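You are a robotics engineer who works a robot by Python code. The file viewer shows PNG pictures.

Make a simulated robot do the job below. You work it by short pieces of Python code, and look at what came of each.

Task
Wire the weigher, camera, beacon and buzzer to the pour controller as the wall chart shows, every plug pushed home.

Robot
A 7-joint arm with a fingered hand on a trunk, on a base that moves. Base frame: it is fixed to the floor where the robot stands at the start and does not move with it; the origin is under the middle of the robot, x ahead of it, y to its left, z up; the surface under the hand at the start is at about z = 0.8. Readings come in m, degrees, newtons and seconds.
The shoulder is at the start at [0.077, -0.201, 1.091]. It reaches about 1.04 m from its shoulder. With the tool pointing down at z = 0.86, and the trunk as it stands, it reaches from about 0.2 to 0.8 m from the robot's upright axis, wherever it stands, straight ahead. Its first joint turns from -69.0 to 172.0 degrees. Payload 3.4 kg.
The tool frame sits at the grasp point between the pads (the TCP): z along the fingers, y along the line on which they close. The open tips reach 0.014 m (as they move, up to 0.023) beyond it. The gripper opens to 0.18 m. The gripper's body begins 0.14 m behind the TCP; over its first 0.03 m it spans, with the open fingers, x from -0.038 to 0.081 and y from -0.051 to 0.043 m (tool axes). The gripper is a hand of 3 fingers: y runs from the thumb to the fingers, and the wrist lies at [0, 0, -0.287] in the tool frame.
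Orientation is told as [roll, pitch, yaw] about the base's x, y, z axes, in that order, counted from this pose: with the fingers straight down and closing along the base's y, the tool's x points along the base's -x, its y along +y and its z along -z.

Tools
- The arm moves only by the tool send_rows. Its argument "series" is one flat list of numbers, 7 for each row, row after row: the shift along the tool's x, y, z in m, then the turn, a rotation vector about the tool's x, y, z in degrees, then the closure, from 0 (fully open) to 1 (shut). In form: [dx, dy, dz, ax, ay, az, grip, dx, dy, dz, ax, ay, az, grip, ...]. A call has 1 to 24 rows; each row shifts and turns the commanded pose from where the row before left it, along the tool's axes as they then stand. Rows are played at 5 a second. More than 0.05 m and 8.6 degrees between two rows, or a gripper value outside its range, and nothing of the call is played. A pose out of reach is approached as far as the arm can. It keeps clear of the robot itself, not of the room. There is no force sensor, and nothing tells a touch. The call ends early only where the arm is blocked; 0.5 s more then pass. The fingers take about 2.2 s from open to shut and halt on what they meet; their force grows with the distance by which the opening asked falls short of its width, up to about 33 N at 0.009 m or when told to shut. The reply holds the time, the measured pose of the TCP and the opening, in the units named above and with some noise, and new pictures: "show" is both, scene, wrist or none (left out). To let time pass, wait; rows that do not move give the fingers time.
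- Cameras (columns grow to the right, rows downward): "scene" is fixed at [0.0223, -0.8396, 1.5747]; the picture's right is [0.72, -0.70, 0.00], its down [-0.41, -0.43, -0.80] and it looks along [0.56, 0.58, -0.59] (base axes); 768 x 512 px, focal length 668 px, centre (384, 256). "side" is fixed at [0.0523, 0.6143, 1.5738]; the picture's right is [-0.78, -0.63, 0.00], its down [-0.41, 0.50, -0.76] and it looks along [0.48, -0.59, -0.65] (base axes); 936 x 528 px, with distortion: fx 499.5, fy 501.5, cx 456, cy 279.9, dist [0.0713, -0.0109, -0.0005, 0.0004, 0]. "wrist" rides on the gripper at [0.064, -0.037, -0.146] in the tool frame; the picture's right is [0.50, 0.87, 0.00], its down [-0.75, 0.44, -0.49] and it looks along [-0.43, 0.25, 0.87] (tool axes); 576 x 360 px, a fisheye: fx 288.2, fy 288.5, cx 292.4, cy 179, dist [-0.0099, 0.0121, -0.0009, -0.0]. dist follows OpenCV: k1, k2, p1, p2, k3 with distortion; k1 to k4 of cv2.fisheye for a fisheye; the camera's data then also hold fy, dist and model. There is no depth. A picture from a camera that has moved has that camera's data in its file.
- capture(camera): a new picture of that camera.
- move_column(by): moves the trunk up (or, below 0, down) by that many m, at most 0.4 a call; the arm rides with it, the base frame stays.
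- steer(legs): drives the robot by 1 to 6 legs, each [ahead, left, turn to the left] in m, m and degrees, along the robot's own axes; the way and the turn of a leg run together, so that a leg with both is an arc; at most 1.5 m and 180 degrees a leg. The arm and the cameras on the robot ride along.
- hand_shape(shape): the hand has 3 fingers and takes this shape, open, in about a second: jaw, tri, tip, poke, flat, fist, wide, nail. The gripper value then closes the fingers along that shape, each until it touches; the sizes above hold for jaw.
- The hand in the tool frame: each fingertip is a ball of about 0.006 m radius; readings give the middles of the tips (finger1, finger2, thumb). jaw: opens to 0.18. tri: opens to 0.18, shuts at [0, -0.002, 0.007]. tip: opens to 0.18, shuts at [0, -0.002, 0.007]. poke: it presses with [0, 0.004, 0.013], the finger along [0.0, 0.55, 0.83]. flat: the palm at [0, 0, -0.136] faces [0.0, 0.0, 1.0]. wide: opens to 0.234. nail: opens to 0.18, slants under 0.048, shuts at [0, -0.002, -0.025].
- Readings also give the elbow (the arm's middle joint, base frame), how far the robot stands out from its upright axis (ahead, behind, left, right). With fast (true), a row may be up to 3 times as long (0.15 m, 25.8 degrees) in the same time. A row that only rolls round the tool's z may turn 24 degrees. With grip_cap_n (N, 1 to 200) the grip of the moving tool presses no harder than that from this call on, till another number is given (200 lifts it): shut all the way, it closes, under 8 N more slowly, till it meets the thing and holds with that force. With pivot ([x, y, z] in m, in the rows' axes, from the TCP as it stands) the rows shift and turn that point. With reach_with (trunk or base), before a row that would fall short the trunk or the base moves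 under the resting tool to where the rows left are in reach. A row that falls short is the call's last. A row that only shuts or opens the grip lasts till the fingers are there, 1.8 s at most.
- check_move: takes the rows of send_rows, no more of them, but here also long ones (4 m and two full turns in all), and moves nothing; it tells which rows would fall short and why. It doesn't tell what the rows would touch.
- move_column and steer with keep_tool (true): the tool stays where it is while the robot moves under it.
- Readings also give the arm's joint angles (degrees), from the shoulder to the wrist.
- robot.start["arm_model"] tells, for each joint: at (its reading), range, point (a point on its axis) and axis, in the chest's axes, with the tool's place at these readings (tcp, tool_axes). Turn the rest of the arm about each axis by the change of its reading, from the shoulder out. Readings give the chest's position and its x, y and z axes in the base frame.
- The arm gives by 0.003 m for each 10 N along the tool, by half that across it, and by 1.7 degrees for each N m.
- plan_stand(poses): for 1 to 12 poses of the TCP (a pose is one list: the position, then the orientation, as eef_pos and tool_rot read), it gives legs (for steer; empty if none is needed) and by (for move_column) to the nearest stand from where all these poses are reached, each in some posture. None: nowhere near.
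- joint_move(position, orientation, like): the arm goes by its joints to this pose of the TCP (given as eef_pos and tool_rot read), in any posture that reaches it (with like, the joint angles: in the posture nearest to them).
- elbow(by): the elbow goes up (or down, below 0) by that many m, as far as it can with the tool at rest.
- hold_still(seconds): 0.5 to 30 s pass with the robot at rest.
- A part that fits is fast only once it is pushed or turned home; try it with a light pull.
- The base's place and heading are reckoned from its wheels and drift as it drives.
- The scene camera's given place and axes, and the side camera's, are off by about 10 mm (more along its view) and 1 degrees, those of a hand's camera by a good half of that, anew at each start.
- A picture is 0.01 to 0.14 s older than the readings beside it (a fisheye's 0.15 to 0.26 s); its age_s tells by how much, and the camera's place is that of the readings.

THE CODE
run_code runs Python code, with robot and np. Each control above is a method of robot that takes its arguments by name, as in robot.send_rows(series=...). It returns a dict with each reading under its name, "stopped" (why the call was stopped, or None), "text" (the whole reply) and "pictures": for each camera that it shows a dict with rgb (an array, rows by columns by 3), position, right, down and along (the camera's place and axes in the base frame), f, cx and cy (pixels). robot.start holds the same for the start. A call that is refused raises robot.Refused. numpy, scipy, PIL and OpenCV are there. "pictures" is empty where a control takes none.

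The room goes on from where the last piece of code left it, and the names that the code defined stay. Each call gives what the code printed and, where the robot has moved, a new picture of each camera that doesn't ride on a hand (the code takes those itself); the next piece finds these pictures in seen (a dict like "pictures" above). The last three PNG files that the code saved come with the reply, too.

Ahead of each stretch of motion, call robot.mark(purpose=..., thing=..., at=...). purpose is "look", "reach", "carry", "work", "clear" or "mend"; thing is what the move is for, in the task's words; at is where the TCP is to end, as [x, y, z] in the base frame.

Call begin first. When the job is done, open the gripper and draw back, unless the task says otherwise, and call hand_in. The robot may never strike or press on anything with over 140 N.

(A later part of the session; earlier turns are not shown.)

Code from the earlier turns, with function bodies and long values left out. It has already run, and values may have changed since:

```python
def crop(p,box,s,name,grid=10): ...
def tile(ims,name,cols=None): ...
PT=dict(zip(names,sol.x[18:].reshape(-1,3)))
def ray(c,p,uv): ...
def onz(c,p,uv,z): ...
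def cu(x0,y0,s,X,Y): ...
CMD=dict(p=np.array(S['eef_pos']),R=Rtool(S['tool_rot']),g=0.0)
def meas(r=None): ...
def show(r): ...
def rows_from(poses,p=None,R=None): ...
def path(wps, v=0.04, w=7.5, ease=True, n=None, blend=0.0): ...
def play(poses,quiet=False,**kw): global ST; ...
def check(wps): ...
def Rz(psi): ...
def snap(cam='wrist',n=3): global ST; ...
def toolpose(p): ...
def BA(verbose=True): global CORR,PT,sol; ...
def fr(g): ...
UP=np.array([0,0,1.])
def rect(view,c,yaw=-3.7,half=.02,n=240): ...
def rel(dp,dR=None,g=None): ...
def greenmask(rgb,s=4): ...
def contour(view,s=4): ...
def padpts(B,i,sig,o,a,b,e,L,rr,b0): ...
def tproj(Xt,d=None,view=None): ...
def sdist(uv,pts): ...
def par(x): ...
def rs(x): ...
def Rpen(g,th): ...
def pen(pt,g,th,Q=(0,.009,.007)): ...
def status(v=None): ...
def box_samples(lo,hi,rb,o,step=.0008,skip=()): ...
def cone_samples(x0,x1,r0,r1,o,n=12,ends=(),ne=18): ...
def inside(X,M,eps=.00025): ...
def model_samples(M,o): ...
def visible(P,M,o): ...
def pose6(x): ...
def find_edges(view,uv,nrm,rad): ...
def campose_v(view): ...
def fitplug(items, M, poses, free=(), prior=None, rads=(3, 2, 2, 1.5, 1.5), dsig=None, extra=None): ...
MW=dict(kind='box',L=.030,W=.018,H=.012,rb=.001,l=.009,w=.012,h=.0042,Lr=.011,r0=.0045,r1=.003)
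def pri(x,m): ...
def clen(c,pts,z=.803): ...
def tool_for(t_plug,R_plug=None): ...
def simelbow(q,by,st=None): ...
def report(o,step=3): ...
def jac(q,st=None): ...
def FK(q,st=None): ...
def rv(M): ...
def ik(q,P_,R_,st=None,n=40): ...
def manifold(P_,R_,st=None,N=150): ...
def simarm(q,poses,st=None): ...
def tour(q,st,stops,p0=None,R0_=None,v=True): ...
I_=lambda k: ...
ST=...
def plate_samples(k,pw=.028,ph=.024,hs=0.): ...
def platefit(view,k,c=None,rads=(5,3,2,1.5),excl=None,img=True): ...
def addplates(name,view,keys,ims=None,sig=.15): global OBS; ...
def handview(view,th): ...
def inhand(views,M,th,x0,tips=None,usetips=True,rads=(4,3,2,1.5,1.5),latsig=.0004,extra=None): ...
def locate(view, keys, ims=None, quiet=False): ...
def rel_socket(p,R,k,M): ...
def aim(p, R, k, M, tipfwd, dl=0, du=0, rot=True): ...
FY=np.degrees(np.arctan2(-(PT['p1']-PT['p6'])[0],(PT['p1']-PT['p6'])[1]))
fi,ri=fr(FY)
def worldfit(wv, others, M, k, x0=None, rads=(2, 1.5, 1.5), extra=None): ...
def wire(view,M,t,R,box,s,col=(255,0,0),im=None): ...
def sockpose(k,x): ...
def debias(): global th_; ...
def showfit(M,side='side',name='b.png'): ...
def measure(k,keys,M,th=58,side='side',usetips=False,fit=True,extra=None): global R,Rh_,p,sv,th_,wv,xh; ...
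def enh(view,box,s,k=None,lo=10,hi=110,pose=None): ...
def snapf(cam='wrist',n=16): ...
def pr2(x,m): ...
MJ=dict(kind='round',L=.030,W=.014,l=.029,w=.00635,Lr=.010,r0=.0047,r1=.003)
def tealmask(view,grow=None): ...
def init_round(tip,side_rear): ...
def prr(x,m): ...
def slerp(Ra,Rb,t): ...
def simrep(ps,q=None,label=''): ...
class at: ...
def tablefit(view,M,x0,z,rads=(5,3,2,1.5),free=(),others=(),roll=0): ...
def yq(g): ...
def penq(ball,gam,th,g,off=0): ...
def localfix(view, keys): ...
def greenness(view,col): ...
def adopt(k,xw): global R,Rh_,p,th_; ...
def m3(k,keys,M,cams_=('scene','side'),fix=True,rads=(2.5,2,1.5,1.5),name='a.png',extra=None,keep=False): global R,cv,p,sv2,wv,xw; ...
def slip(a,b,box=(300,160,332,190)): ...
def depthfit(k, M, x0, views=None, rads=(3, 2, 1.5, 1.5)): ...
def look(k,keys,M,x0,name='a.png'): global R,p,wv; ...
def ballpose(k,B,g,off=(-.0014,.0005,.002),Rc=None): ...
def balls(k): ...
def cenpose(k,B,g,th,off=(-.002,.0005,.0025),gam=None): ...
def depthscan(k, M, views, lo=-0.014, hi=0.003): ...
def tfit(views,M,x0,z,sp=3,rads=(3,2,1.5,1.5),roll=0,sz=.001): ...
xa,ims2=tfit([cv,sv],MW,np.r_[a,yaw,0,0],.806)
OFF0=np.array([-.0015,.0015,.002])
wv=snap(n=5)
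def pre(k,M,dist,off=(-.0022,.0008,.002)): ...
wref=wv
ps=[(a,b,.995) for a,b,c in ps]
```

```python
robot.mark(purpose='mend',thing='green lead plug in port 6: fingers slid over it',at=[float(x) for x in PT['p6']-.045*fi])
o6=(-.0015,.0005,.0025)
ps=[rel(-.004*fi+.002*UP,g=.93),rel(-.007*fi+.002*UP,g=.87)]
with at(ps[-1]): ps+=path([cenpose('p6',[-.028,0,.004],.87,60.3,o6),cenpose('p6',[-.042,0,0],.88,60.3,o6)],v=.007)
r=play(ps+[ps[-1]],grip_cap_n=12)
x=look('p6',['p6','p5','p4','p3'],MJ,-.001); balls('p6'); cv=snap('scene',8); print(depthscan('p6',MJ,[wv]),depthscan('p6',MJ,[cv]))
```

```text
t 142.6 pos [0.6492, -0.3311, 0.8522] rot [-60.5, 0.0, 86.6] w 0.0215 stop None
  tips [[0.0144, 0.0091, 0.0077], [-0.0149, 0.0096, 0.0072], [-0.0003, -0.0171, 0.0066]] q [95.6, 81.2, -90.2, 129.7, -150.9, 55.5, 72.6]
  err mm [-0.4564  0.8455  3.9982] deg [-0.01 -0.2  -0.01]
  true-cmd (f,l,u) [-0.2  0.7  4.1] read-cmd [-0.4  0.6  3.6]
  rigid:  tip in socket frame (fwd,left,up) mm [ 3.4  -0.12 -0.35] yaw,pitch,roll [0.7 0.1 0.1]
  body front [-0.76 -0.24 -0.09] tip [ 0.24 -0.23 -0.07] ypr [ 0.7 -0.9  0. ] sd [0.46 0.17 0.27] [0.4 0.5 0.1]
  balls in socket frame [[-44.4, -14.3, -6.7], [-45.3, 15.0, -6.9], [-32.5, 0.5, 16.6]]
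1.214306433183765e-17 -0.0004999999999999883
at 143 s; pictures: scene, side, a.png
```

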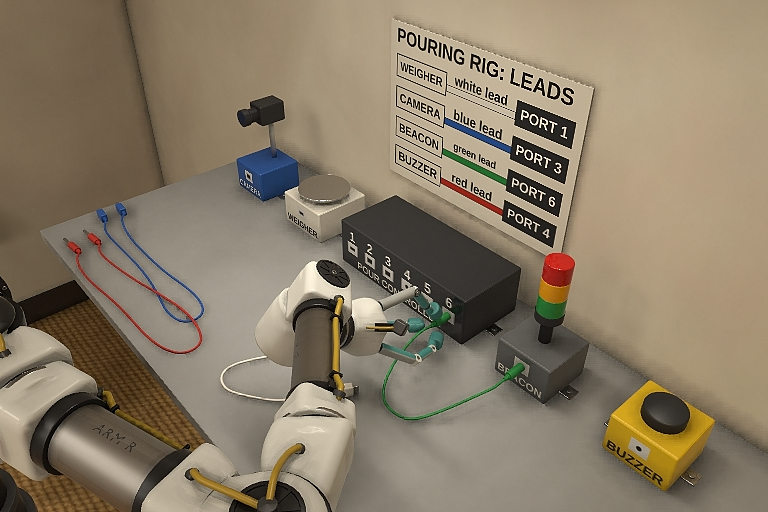

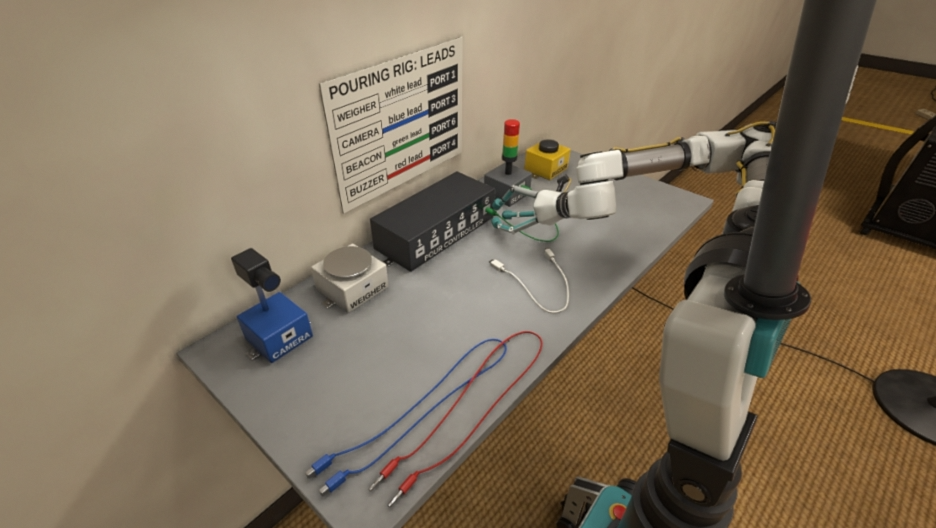

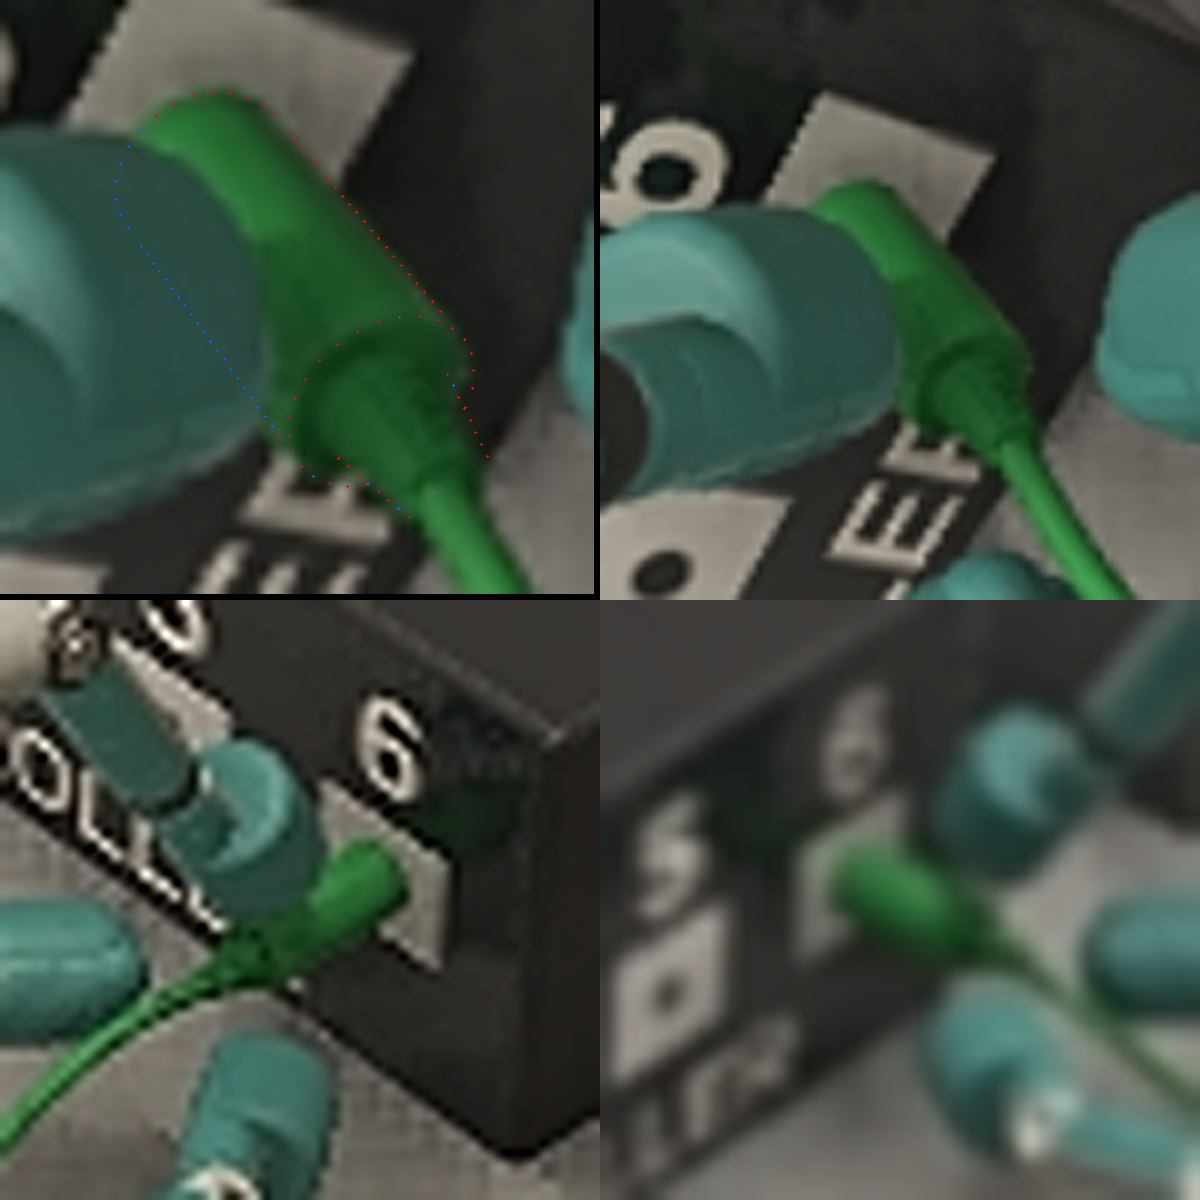

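```python
robot.mark(purpose='work',thing='green lead plug in port 6: press home and check',at=[float(x) for x in CMD['p']+.004*fi])
ps=[rel(-.001*fi-.0007*UP,g=g) for g in (.94,.995,.995)]
with at(ps[-1]): ps+=path([rel(.0125*fi+.0005*UP)],v=.0025,ease=False)
r=play(ps+[ps[-1]]*2,grip_cap_n=15)
x=look('p6',['p6','p5','p4','p3'],MJ,-.001); balls('p6'); cv=snap('scene',8); print(depthscan('p6',MJ,[wv]),depthscan('p6',MJ,[cv]))
```

```text
t 145.3 pos [0.6501, -0.331, 0.8514] rot [-60.0, -0.1, 86.6] w 0.0 stop None
  tips [[0.004, 0.0051, 0.0074], [-0.0069, 0.0057, 0.0076], [0.0001, -0.0021, 0.0069]] q [95.3, 80.6, -90.0, 128.6, -150.2, 55.3, 72.0]
  err mm [-11.0312   1.7057   3.3982] deg [ 0.12  0.29 -0.01]
  true-cmd (f,l,u) [-10.4   1.    3.6] read-cmd [-11.    0.2   3.5]
  rigid:  tip in socket frame (fwd,left,up) mm [ 4.64  0.21 -1.29] yaw,pitch,roll [0.7 0.4 0.2]
  body front [-0.6  -0.27 -0.14] tip [ 0.4  -0.25 -0.13] ypr [ 0.7 -0.3 -0. ] sd [0.47 0.17 0.27] [0.6 0.7 0.1]
  balls in socket frame [[-41.5, -3.6, -3.8], [-41.7, 7.3, -4.4], [-38.4, 0.4, 2.7]]
-0.0009999999999999887 -0.0004999999999999883
at 145 s; pictures: scene, side, a.png
```

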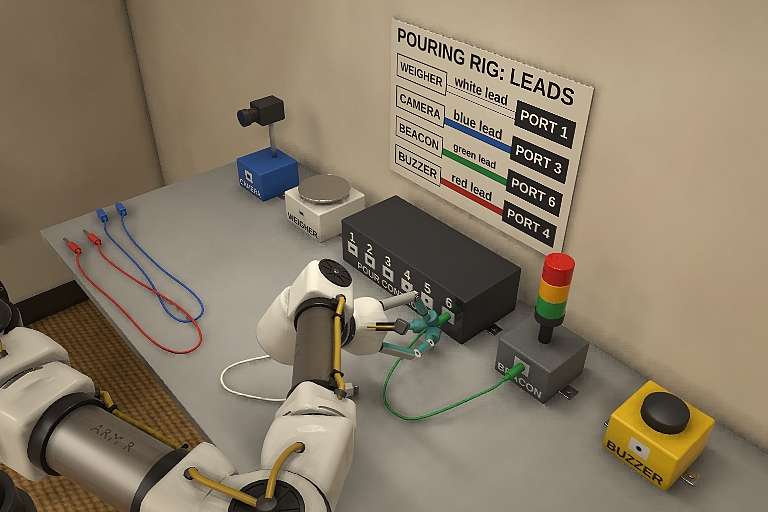

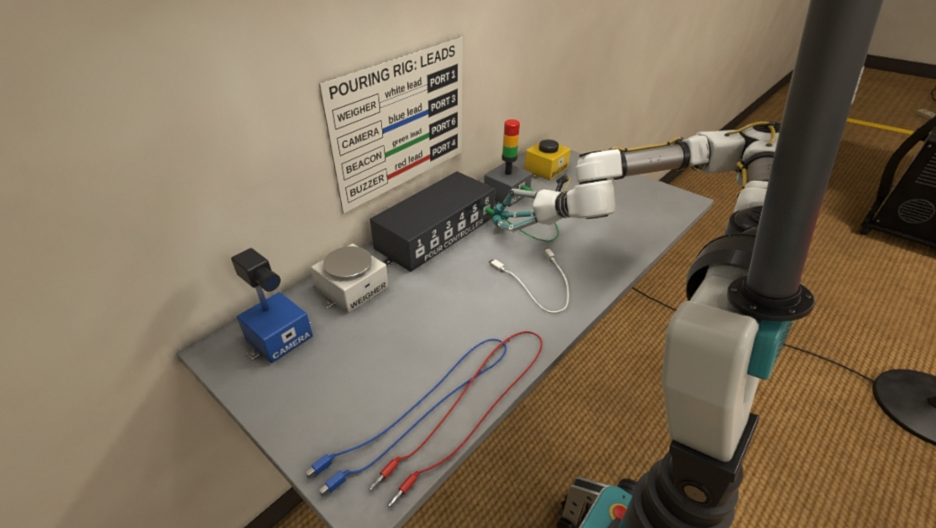

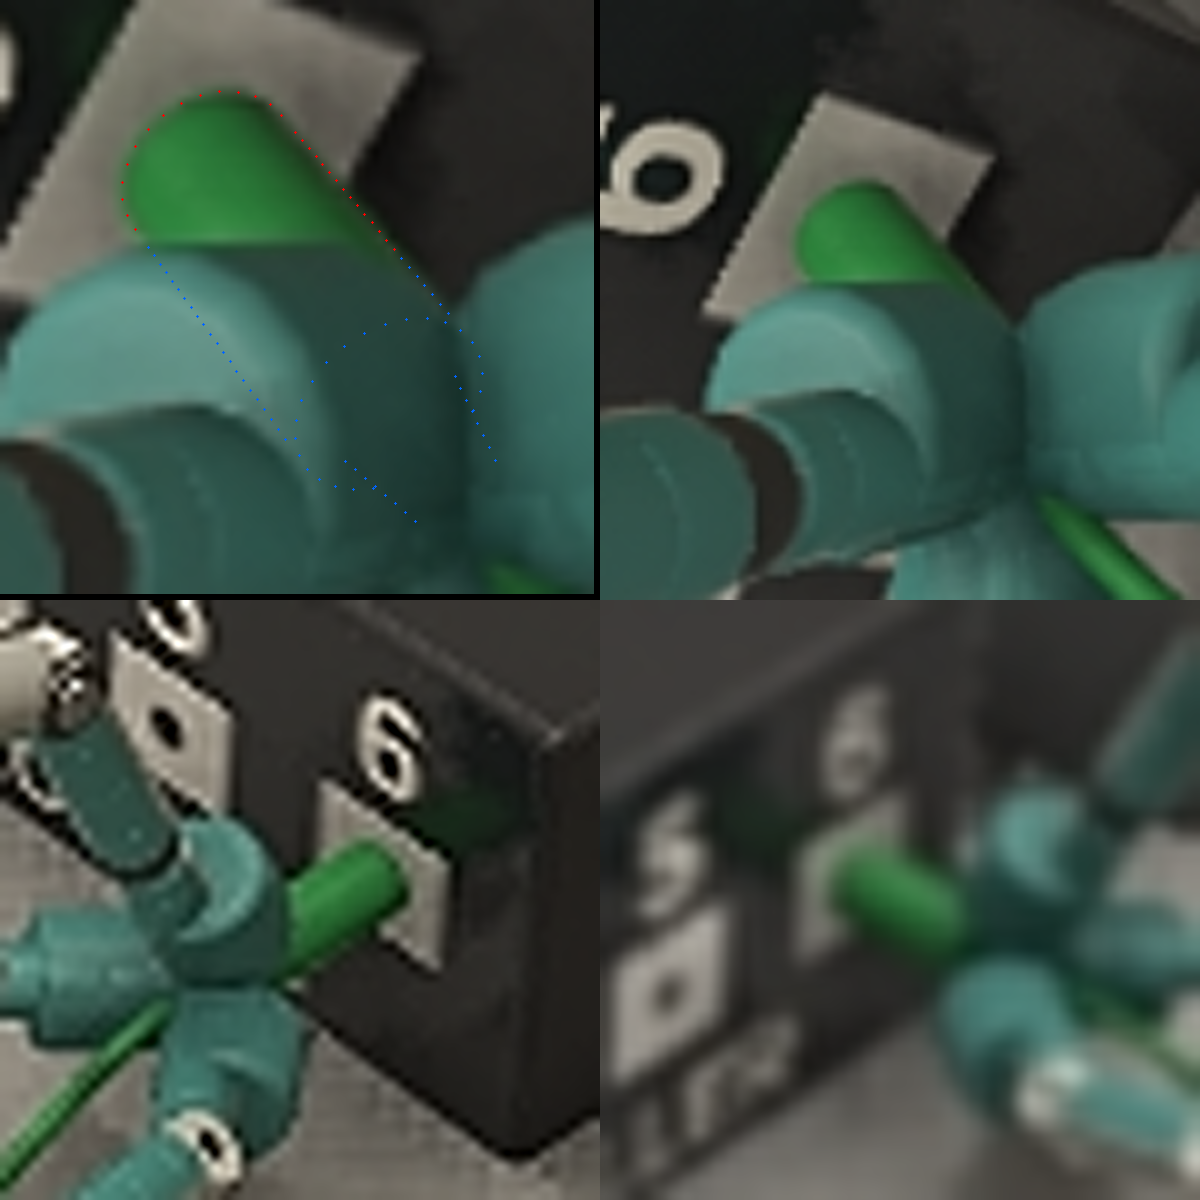

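```python
ps=path([rel(-.0135*fi)],v=.003,ease=False); r=play(ps+[ps[-1]]*1)
x=look('p6',['p6','p5','p4','p3'],MJ,-.001); balls('p6'); cv=snap('scene',8); print(depthscan('p6',MJ,[wv]),depthscan('p6',MJ,[cv]))
```

```text
t 147.1 pos [0.646, -0.3317, 0.8515] rot [-60.4, 0.0, 86.7] w 0.0 stop None
  tips [[0.0035, 0.0028, 0.0081], [-0.0073, 0.0036, 0.0082], [0.0, -0.0028, 0.0071]] q [94.9, 81.5, -89.6, 130.0, -151.1, 55.5, 72.7]
  err mm [-1.6608  0.1133  3.4982] deg [-0.01 -0.1   0.09]
  true-cmd (f,l,u) [-0.8  0.8  3.4] read-cmd [-1.1  0.4  3.8]
  rigid:  tip in socket frame (fwd,left,up) mm [ 0.81  0.04 -1.17] yaw,pitch,roll [0.7 0.  0.1]
  body front [-0.31 -0.2  -0.08] tip [ 0.69 -0.18 -0.08] ypr [ 0.8 -0.4 -0. ] sd [0.49 0.17 0.27] [0.6 0.7 0.1]
  balls in socket frame [[-43.6, -3.2, -2.3], [-44.0, 7.6, -3.1], [-41.7, 0.3, 3.1]]
-0.0007499999999999885 -0.0004999999999999883
at 147 s; pictures: scene, side, a.png
```

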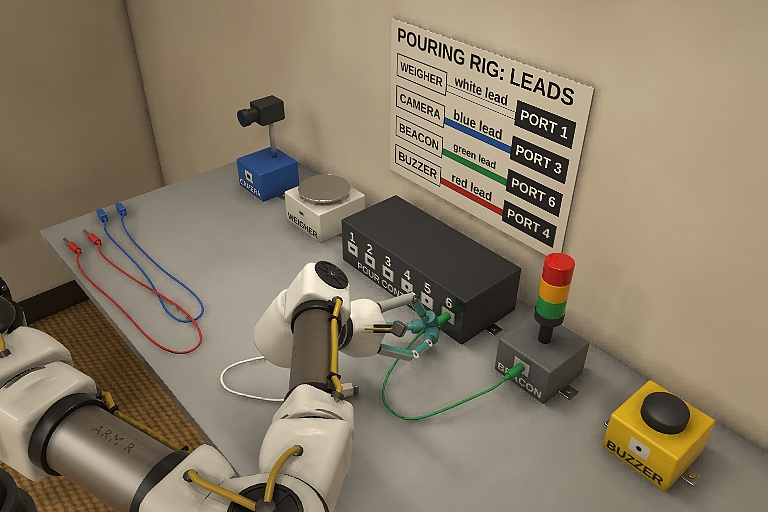

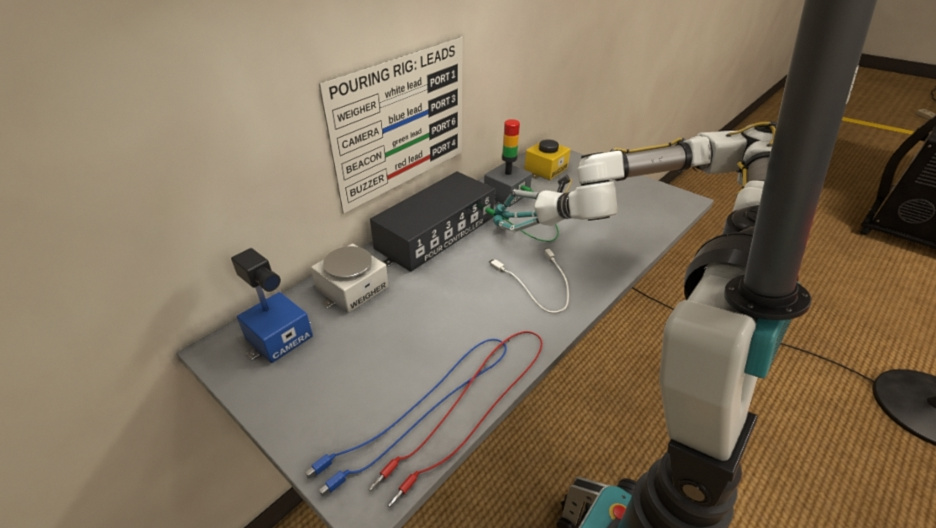

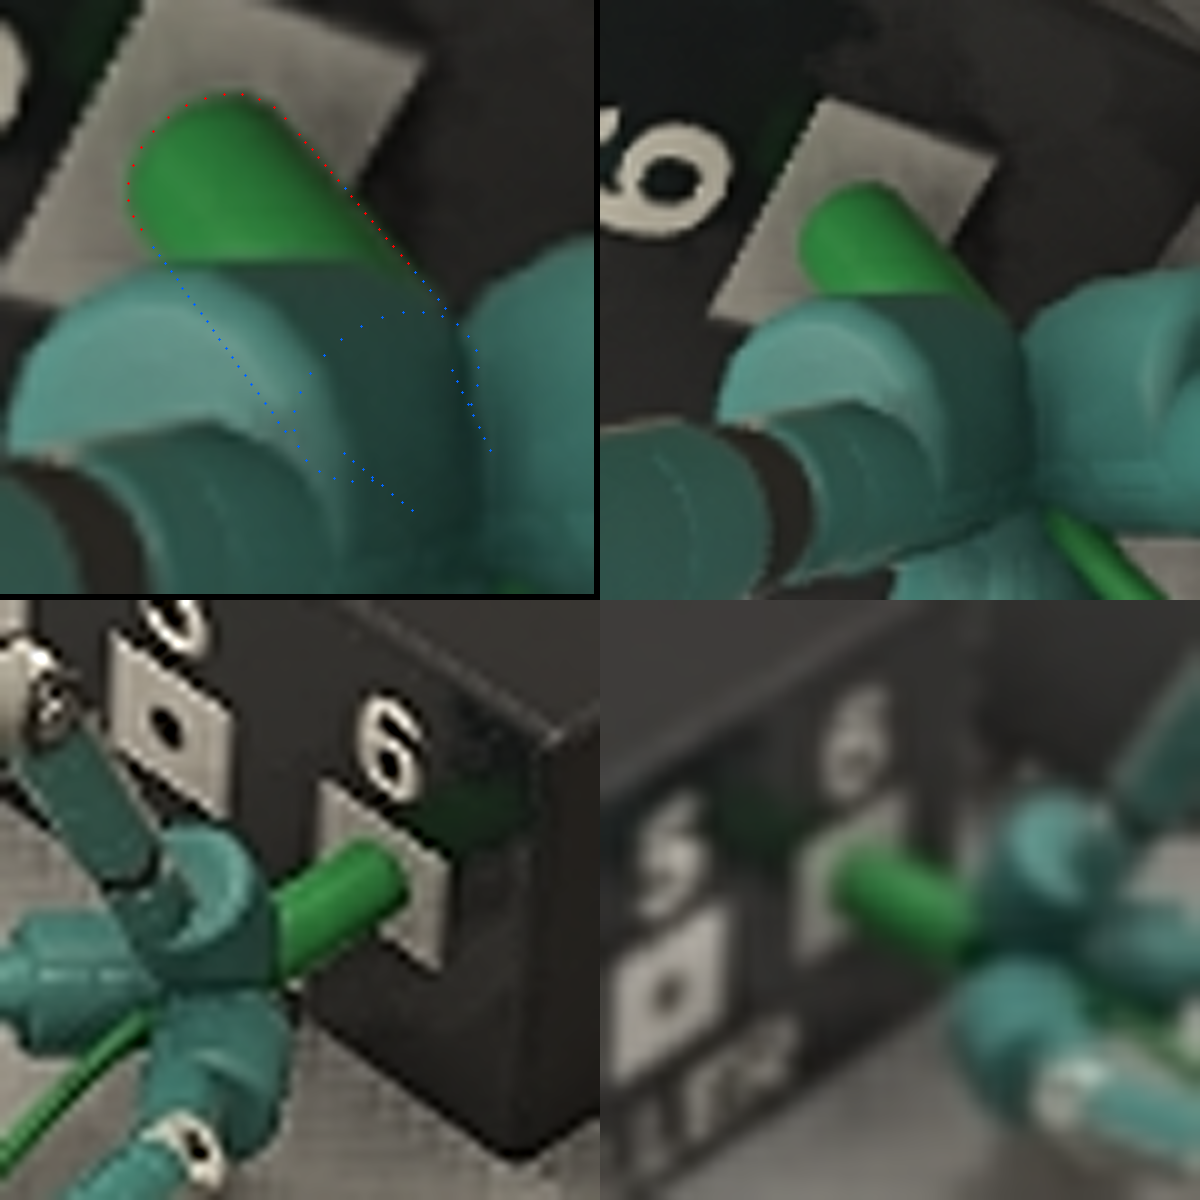

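```python
ps=path([rel(-.004*fi)],v=.002,ease=False); r=play(ps+[ps[-1]]*1)
x=look('p6',['p6','p5','p4','p3'],MJ,-.001); balls('p6'); cv=snap('scene',8); print(depthscan('p6',MJ,[wv]),depthscan('p6',MJ,[cv]))
```

```text
t 148.1 pos [0.6434, -0.3312, 0.8522] rot [-60.4, 0.0, 86.7] w 0.0 stop None
  tips [[0.003, 0.0024, 0.008], [-0.0073, 0.0031, 0.0074], [0.0, -0.0028, 0.0071]] q [94.8, 81.9, -89.5, 130.4, -151.3, 55.6, 72.8]
  err mm [-0.2695  0.3489  4.1982] deg [-0.01 -0.1   0.09]
  true-cmd (f,l,u) [1.3 0.1 3.5] read-cmd [ 0.4 -0.1  2.7]
  rigid:  tip in socket frame (fwd,left,up) mm [-1.14 -0.67 -0.91] yaw,pitch,roll [ 0.7 -0.1  0.1]
  body front [-0.09 -0.25 -0.12] tip [ 0.91 -0.24 -0.11] ypr [ 0.8 -0.4 -0. ] sd [0.5  0.17 0.27] [0.6 0.7 0.1]
  balls in socket frame [[-45.4, -3.4, -1.8], [-46.4, 6.9, -2.1], [-43.7, -0.4, 3.2]]
-0.0004999999999999883 -0.0002499999999999881
at 148 s; pictures: scene, side, a.png
```

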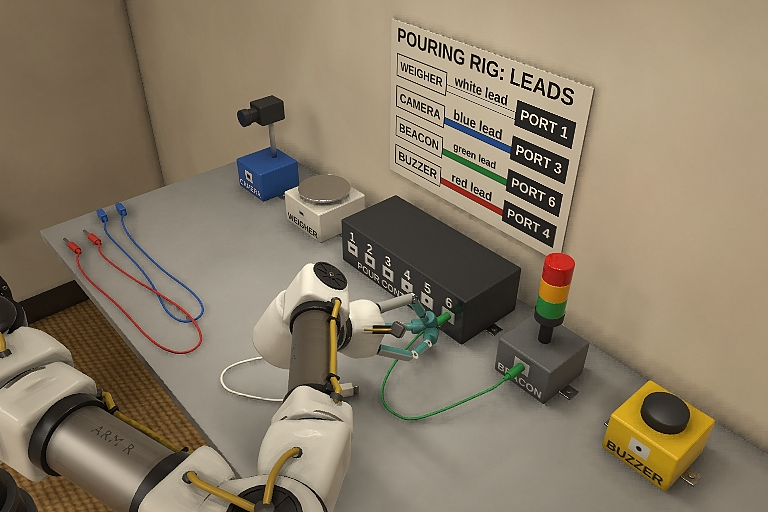

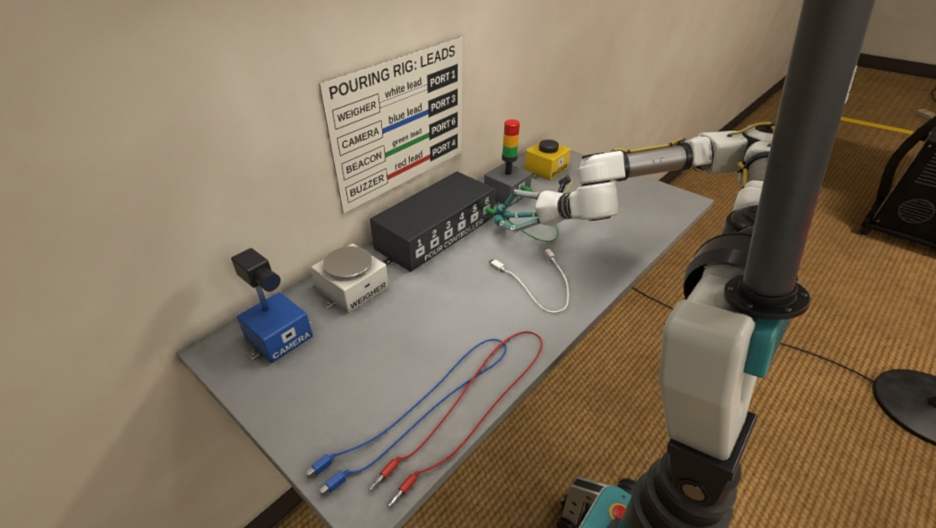

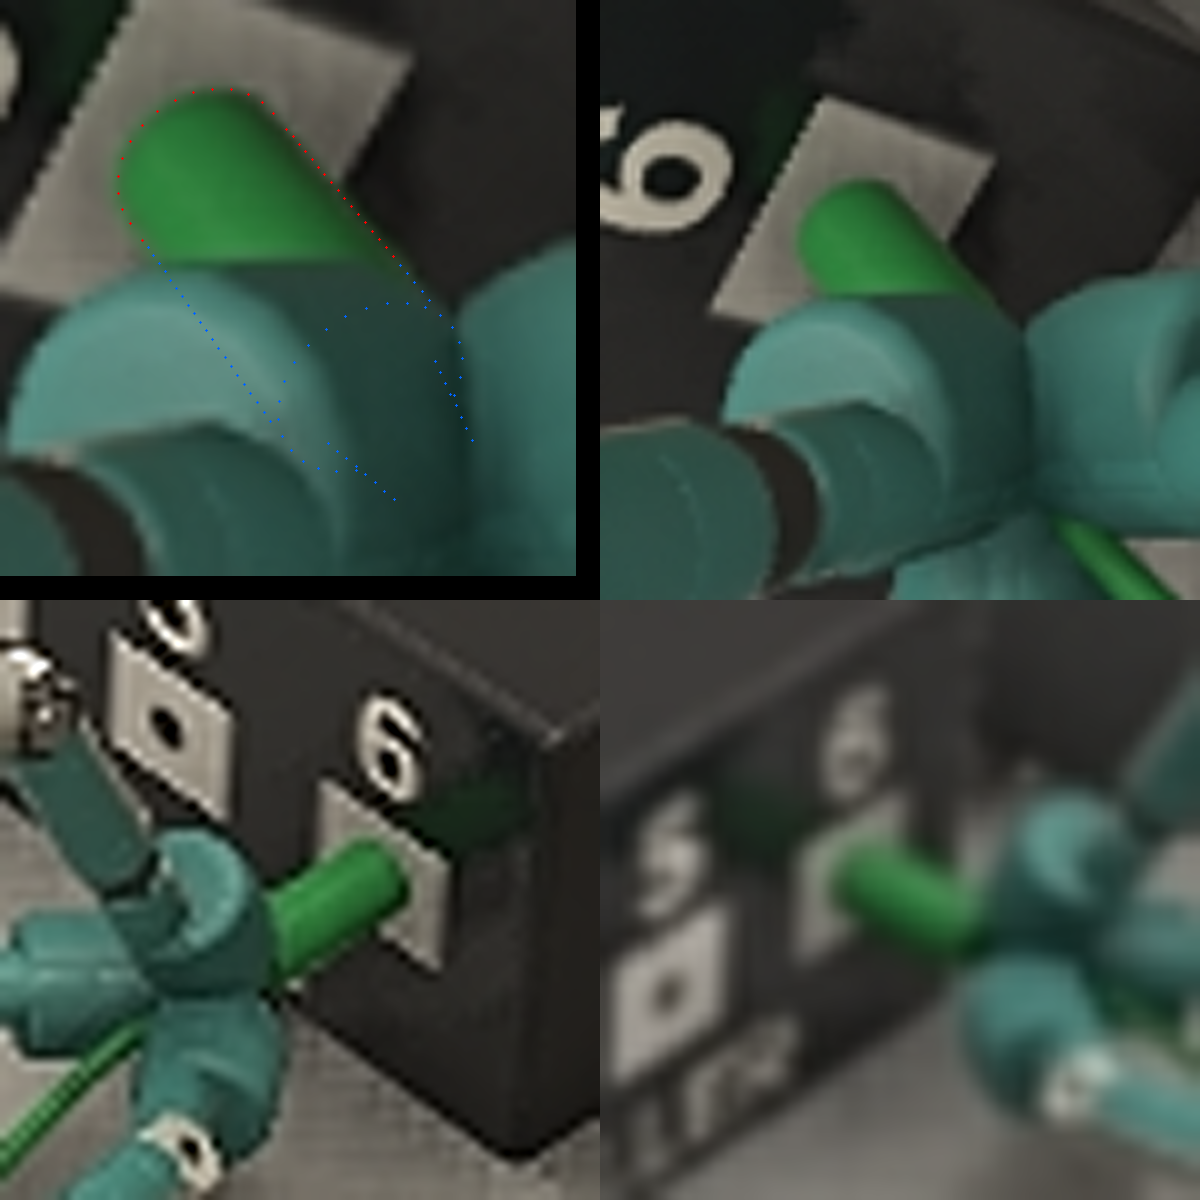

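```python
cv=snap('scene',8); sv=snap('side',8); xa,ims=tfit([sv],MW,xa,.8062,sp=1,sz=.0003)
t,Ra=pose6(xa); fa,ra=fr(xa[3]); ball=np.r_[(t-.036*fa)[:2],.806]
ps=[rel([0,0,0],g=.92),rel([0,0,0],g=.84)]
hov=penq(ball+np.array([0,0,.022])-.004*fa,xa[3],52,.85,OFF0)
with at(ps[-1]): ps+=path([(CMD['p']-.02*fi+.032*UP,Rpen(FY,58),.84),(np.array([.56,-.23,.875]),Rpen(-7,53),.85),hov],v=.02,blend=1.5)
q=simrep(ps)
with at(ps[-1]):
    for th in (52,56,60,63):
        p2=path([(np.array([.58,-.15,.87]),Rpen(-6,53),.97),(np.array([.63,.06,.865]),Rpen(FY,th),.97),(PT['pW']-.035*fi+.008*UP,Rpen(FY,th),.97)],v=.03,blend=1.5); simrep(p2,q,str(th))
tile(ims,'a.png')
```

```text
plug [ 0.5798 -0.2031  0.8062 -8.4088  0.223  -1.4968] sd [0.43 0.54 0.3 ] [1.4 0.8 1.2]
 15 rows end [ 134.   44. -131.  144. -141.   80.  118.] elb [ 0.34 -0.45  1.23] low 1.08 marg [34. 64. 16.  0. 12. 31. 54.] err 0.002 dq 30.0
52 14 rows end [ 122.    6. -114.   99. -126.   75.  108.] elb [ 0.44 -0.21  1.21] low 1.21 marg [36. 29. 17.  1. 24. 34. 54.] err 0.0 dq 5.0
56 14 rows end [ 121.    5. -114.  101. -131.   78.  112.] elb [ 0.45 -0.21  1.21] low 1.21 marg [36. 28. 17.  1. 24. 31. 52.] err 0.0 dq 5.0
60 14 rows end [ 120.    3. -115.  103. -136.   81.  115.] elb [ 0.45 -0.2   1.2 ] low 1.2 marg [36. 26. 17.  1. 24. 28. 50.] err 0.0 dq 5.0
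63 14 rows end [ 120.    3. -116.  104. -139.   84.  118.] elb [ 0.45 -0.19  1.2 ] low 1.2 marg [36. 26. 17.  1. 24. 25. 49.] err 0.0 dq 5.0
at 148 s; pictures: a.png
```

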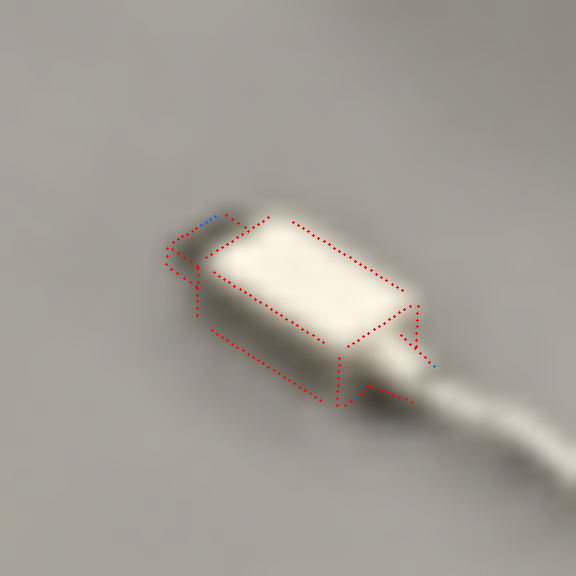

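```python
for th in (52,48,45,42):
    ps=[rel([0,0,0],g=.92),rel([0,0,0],g=.84)]
    hov=penq(ball+np.array([0,0,.02]),xa[3],th,.85,OFF0); dn=penq(ball,xa[3],th,.96,OFF0)
    with at(ps[-1]): ps+=path([(CMD['p']-.015*fi+.03*UP,Rpen(FY,56),.84),(np.array([.585,-.25,.865]),Rpen(-7,th),.85),hov],v=.02,w=4,blend=1.5)
    q=simrep(ps,label=str(th))
    with at(ps[-1]): p2=path([dn],v=.008); q=simrep(p2,q,'  down')
    with at(p2[-1]):
        p3=path([(np.array([.585,-.17,.86]),Rpen(-6,th),.97),(np.array([.63,.06,.865]),Rpen(FY,th+4),.97),(PT['pW']-.035*fi+.008*UP,Rpen(FY,th+4),.97)],v=.03,blend=1.5); simrep(p3,q,'  carry')
print(robot.start['arm_model'])
```

```text
52 14 rows end [ 121.   53. -117.  144. -143.   85.  106.] elb [ 0.32 -0.49  1.16] low 1.07 marg [49. 64. 30.  0. 12. 27. 66.] err 0.0 dq 15.0
  down 6 rows end [ 117.   52. -118.  144. -148.   86.  109.] elb [ 0.33 -0.49  1.15] low 1.15 marg [49. 75. 29.  0. 16. 29. 63.] err 0.0 dq 1.0
  carry 15 rows end [ 112.    9. -105.  102. -138.   85.  104.] elb [ 0.46 -0.23  1.15] low 1.15 marg [49. 32. 29.  1. 18. 24. 62.] err 0.0 dq 5.0
48 14 rows end [  97.   60.  -87.  142. -140.   90.   89.] elb [ 0.3  -0.52  1.07] low 1.07 marg [70. 64. 57.  2. 12. 25. 83.] err 0.0 dq 5.0
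  down 6 rows end [  94.   60.  -90.  142. -145.   90.   91.] elb [ 0.3  -0.52  1.06] low 1.06 marg [73. 83. 57.  2. 19. 25. 81.] err 0.0 dq 1.0
  carry 15 rows end [  97.   13.  -86.  102. -145.   94.   88.] elb [ 0.46 -0.26  1.06] low 1.06 marg [71. 36. 58.  3. 19. 15. 79.] err 0.0 dq 5.0
45 14 rows end [  98.   61.  -87.  140. -136.   89.   87.] elb [ 0.29 -0.52  1.08] low 1.08 marg [69. 64. 57.  4. 12. 26. 85.] err 0.0 dq 5.0
  down 6 rows end [  96.   60.  -89.  140. -140.   89.   89.] elb [ 0.3  -0.52  1.07] low 1.07 marg [72. 83. 58.  4. 24. 26. 83.] err 0.0 dq 1.0
  carry 15 rows end [  99.   13.  -86.  100. -141.   93.   87.] elb [ 0.46 -0.26  1.07] low 1.07 marg [70. 36. 59.  5. 23. 16. 80.] err 0.0 dq 5.0
42 14 rows end [  99.   61.  -87.  137. -131.   88.   85.] elb [ 0.3  -0.52  1.08] low 1.08 marg [68. 64. 57.  7. 12. 27. 87.] err 0.0 dq 5.0
  down 6 rows end [  97.   60.  -89.  138. -135.   87.   87.] elb [ 0.3  -0.52  1.07] low 1.07 marg [71. 83. 58.  6. 29. 27. 85.] err 0.0 dq 1.0
  carry 15 rows end [ 100.   13.  -86.   98. -137.   91.   86.] elb [ 0.46 -0.26  1.08] low 1.07 marg [69. 36. 59.  7. 27. 18. 81.] err 0.0 dq 5.0
{'at': [0.23, 147.03, 37.24, 101.99, -32.81, 89.92, 127.67], 'range': [[-66.0, 170.0], [-23.0, 147.0], [-147.0, 147.0], [2.0, 144.0], [-164.0, 164.0], [-115.0, 115.0], [-172.0, 172.0]], 'point': [[0.0165, -0.1219, 0.0006], [0.0165, -0.1968, 0.0009], [0.0157, -0.2592, 0.098], [0.0395, -0.3886, 0.3352], [0.133, -0.3329, 0.381], [0.2814, -0.1331, 0.4092], [0.2922, -0.1334, 0.3553]], 'axis': [[-0.0007, -1.0, 0.0038], [-1.0, 0.0007, -0.0071], [-0.0064, -0.541, 0.841], [-0.6077, 0.67, 0.4264], [0.7782, 0.6096, 0.151], [-0.5967, 0.7926, -0.1249], [0.1969, -0.0063, -0.9804]], 'slides': [False, False, False, False, False, False, False], 'tcp':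 [0.338, -0.1349, 0.1276], 'tool_axes': [[-0.9804, 0.0018, -0.1969], [0.003, 1.0, -0.0058], [0.1969, -0.0063, -0.9804]]}
at 148 s; pictures: none, as the robot has not moved
```

```python
th=48
robot.mark(purpose='clear',thing='green lead plug in port 6',at=[float(x) for x in CMD['p']-.015*fi+.03*UP])
ps=[rel([0,0,0],g=.92),rel([0,0,0],g=.84)]; r=play(ps,quiet=True)
hov=penq(ball+np.array([0,0,.018]),xa[3],th,.85,OFF0)
robot.mark(purpose='reach',thing='white lead plug',at=[float(x) for x in hov[0]-.018*UP])
ps=path([(CMD['p']-.015*fi+.03*UP,Rpen(FY,56),.84),(np.array([.585,-.25,.865]),Rpen(-7,th),.85),hov],v=.02,w=4,blend=1.5)
r=play(ps+[ps[-1]]*2)
wv=snap(n=8); cv=snap('scene',8); sv=snap('side',8); off=toolpose(wv)[0]-CMD['p']; print('off',off*1e3)
xa2,ims=tfit([wv],MW,xa,.8061,sp=1,sz=.0003); print(depthscan('p6',MJ,[cv]),depthscan('pB',MJ,[cv]))
tile(ims+[crop(wv,[200,60,420,300],3,None,0)],'a.png'); crop(cv,[400,290,560,400],8,'b.png',0)
```

```text
t 152.6 pos [0.548, -0.2009, 0.8391] rot [-47.7, 0.0, 81.5] w 0.0275 stop None
  tips [[0.0183, 0.0103, 0.0072], [-0.0171, 0.0094, 0.0068], [0.0002, -0.0195, 0.0071]] q [97.9, 60.2, -87.5, 142.3, -139.3, 91.2, 89.4]
  err mm [ 0.1243 -1.2121  4.8807] deg [ 0.04  0.3  -0.09]
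off [ 0.0664 -1.4146  3.6464]
  plug [ 0.5779 -0.2015  0.8061 -0.6288  0.3858  1.9483] sd [0.28 0.2  0.3 ] [0.5 0.5 1.3]
-0.0002499999999999881 -0.0007499999999999885
at 153 s; pictures: scene, side, a.png, b.png
```

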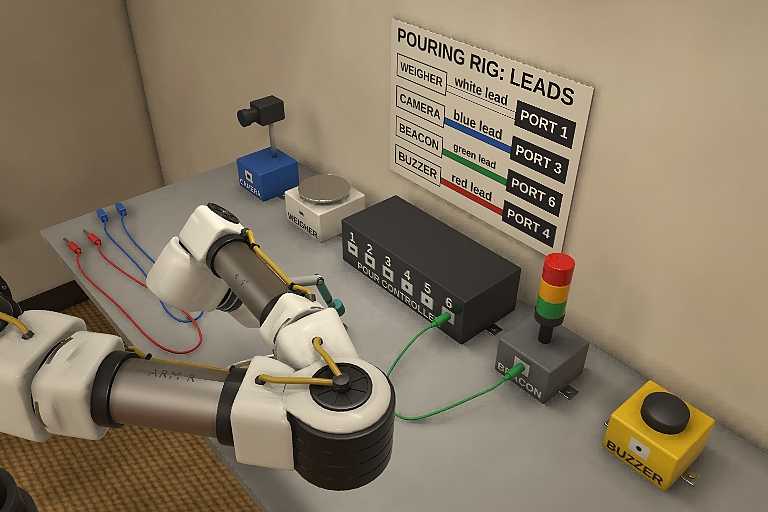

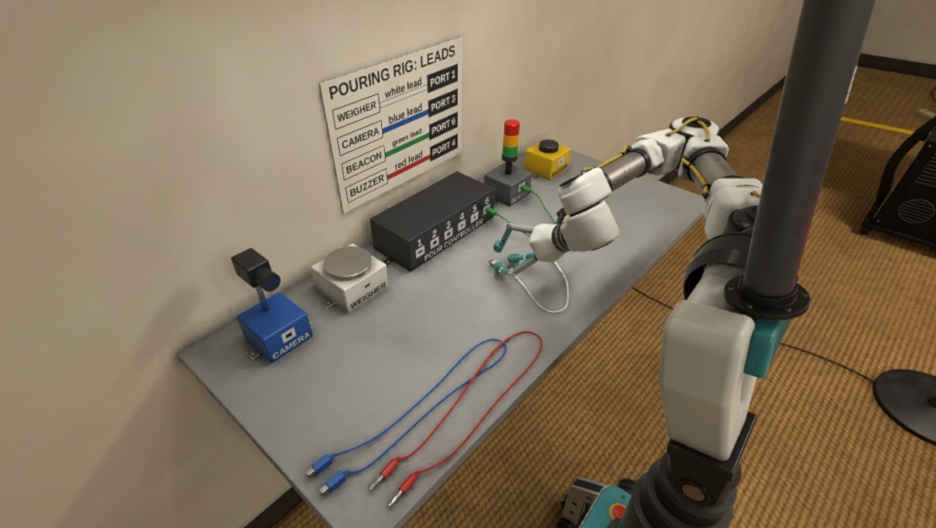

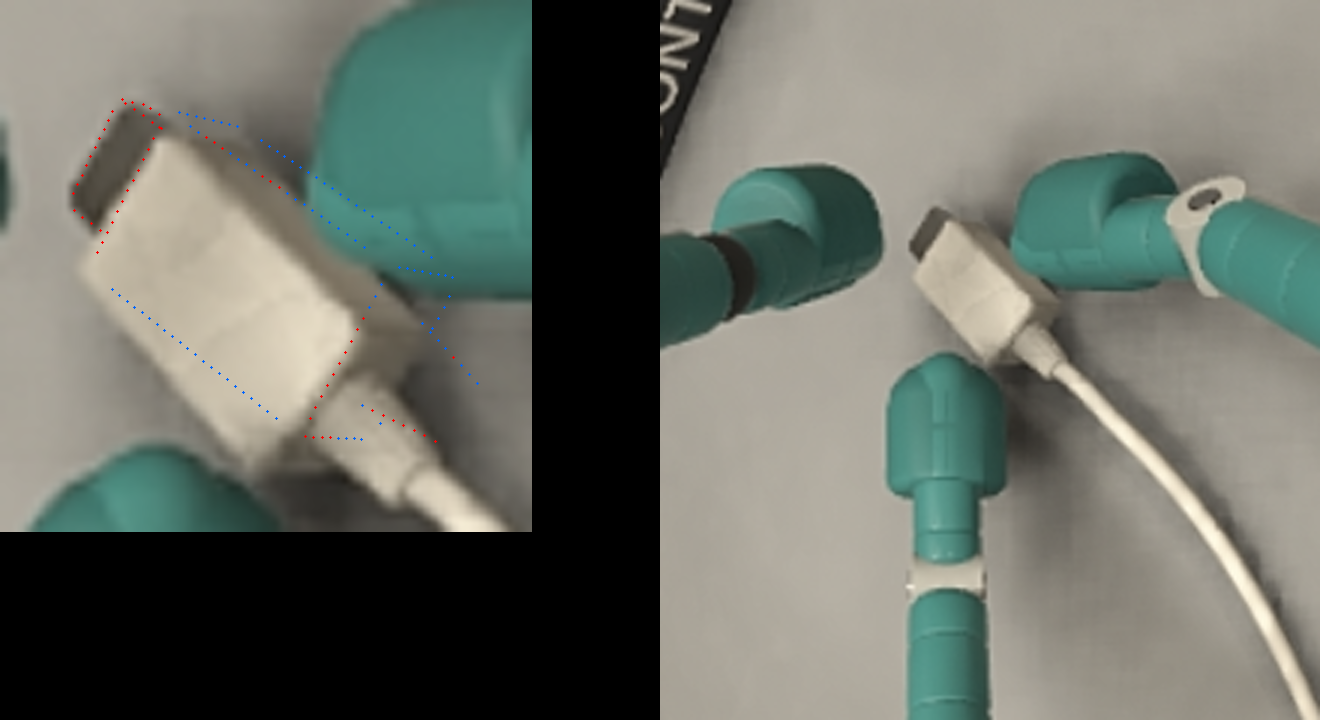

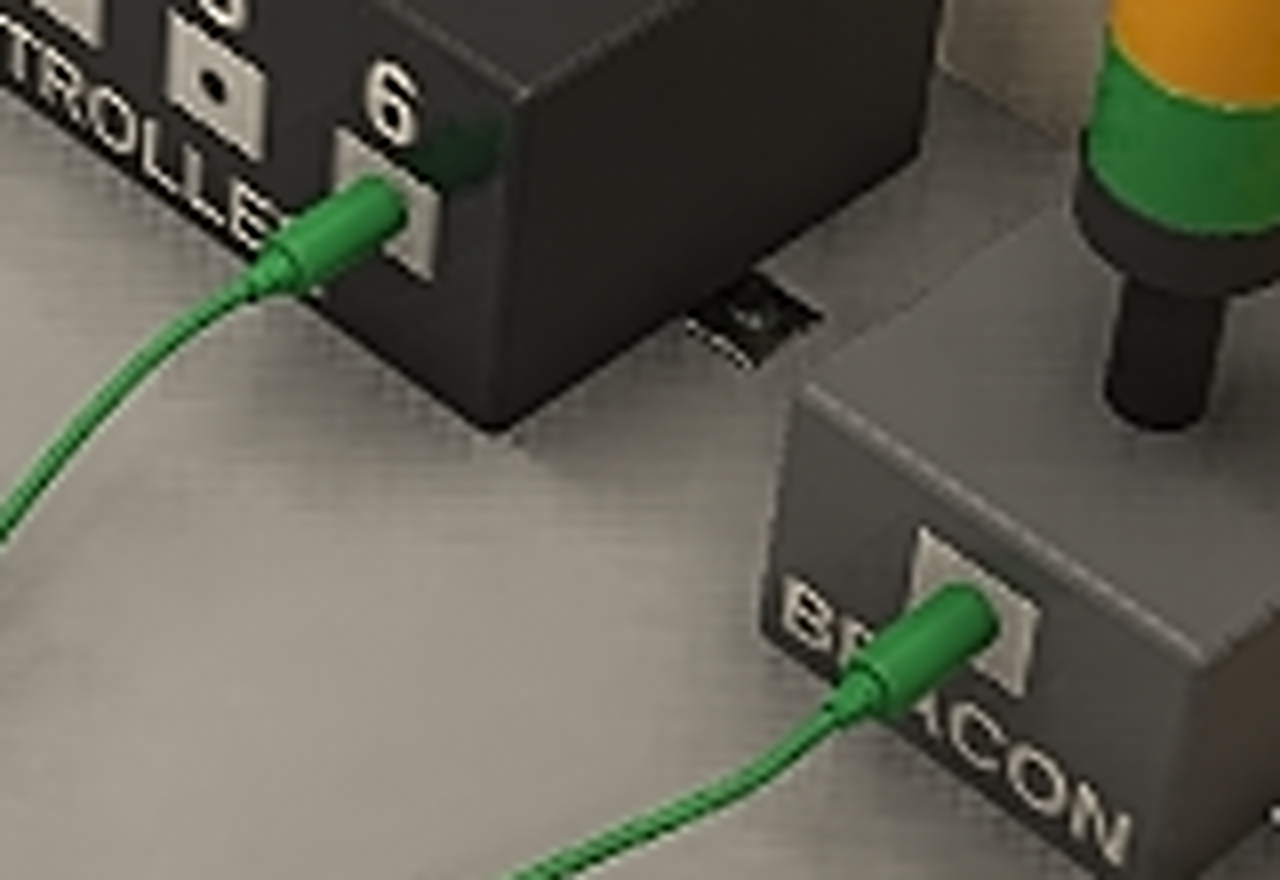

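```python
res=[]
for x0 in ([.5785,-.2005,.8061,-8.3,0,0],[.578,-.201,.8061,-10,0,0]):
    xa2,ims=tfit([wv],MW,np.array(x0),.8061,sp=1,sz=.0003,rads=(5,3,2,1.5,1.5)); res+=ims
tile(res,'a.png')
```

```text
plug [ 0.5784 -0.2005  0.8059 -9.9266  0.6404 -0.1432] sd [0.26 0.16 0.28] [0.4 0.5 0.7]
  plug [ 0.5784 -0.2005  0.8059 -9.9271  0.6399 -0.1433] sd [0.26 0.16 0.28] [0.4 0.5 0.7]
at 153 s; pictures: a.png
```

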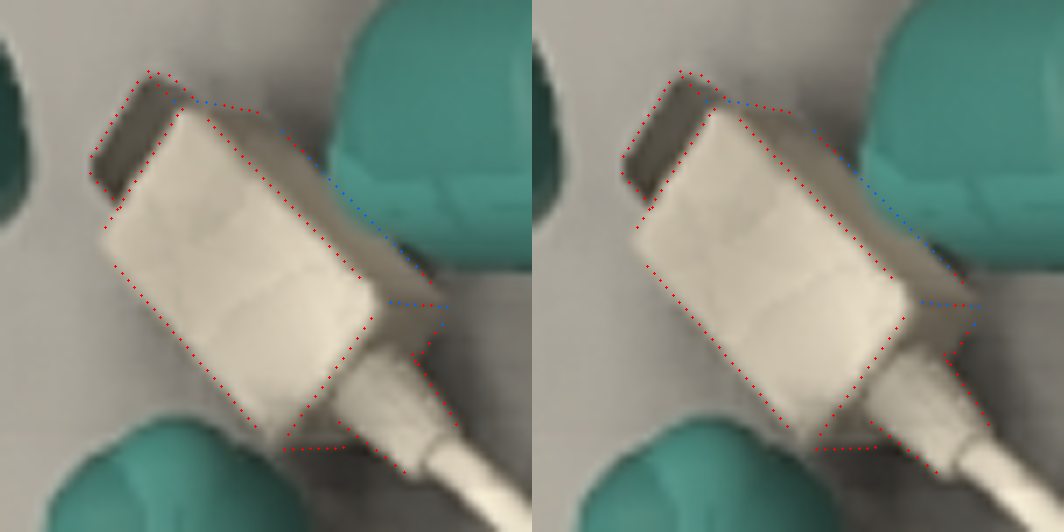

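```python
xa=xa2; t,Ra=pose6(xa); fa,ra=fr(xa[3]); ball=np.r_[(t-.0362*fa)[:2],.8058]; offg=np.array([-.0005,-.0003,.003])
ps=path([penq(ball,xa[3],48,.87,offg)],v=.007); r=play(ps+[ps[-1]])
wv=snap(n=6); pt_,Rt_=toolpose(wv); x2,ims=tfit([wv],MW,xa,.8061,sp=1,sz=.0003,rads=(5,3,2,1.5,1.5)); t2,R2=pose6(x2)
print((np.array(ST['fingertips'])@Rt_.T+pt_-t2)@R2*1e3, np.array(ST['fingertips'])@Rt_.T+pt_); tile(ims+[crop(wv,[230,70,380,220],4,None,0)],'a.png')
```

```text
t 154.0 pos [0.5436, -0.1942, 0.8187] rot [-47.8, -0.1, 79.7] w 0.0224 stop None
  tips [[0.0161, 0.0077, 0.0076], [-0.0155, 0.0076, 0.0067], [0.0002, -0.0181, 0.0078]] q [94.9, 57.2, -88.6, 142.2, -143.1, 94.2, 93.0]
  err mm [-1.2281  0.0261  4.4328] deg [ 0.13  0.18 -0.37]
  plug [  0.579   -0.2004   0.8061 -10.845    0.0672   2.0738] sd [0.36 0.19 0.29] [0.4 0.6 0.8]
[[-35.4131 -16.4163   1.4784]
 [-36.3448  15.179    0.9776]
 [-18.1353   0.3631  19.8746]] [[ 0.5411 -0.2099  0.807 ]
 [ 0.5461 -0.1787  0.8076]
 [ 0.5611 -0.1974  0.826 ]]
at 154 s; pictures: scene, side, a.png
```

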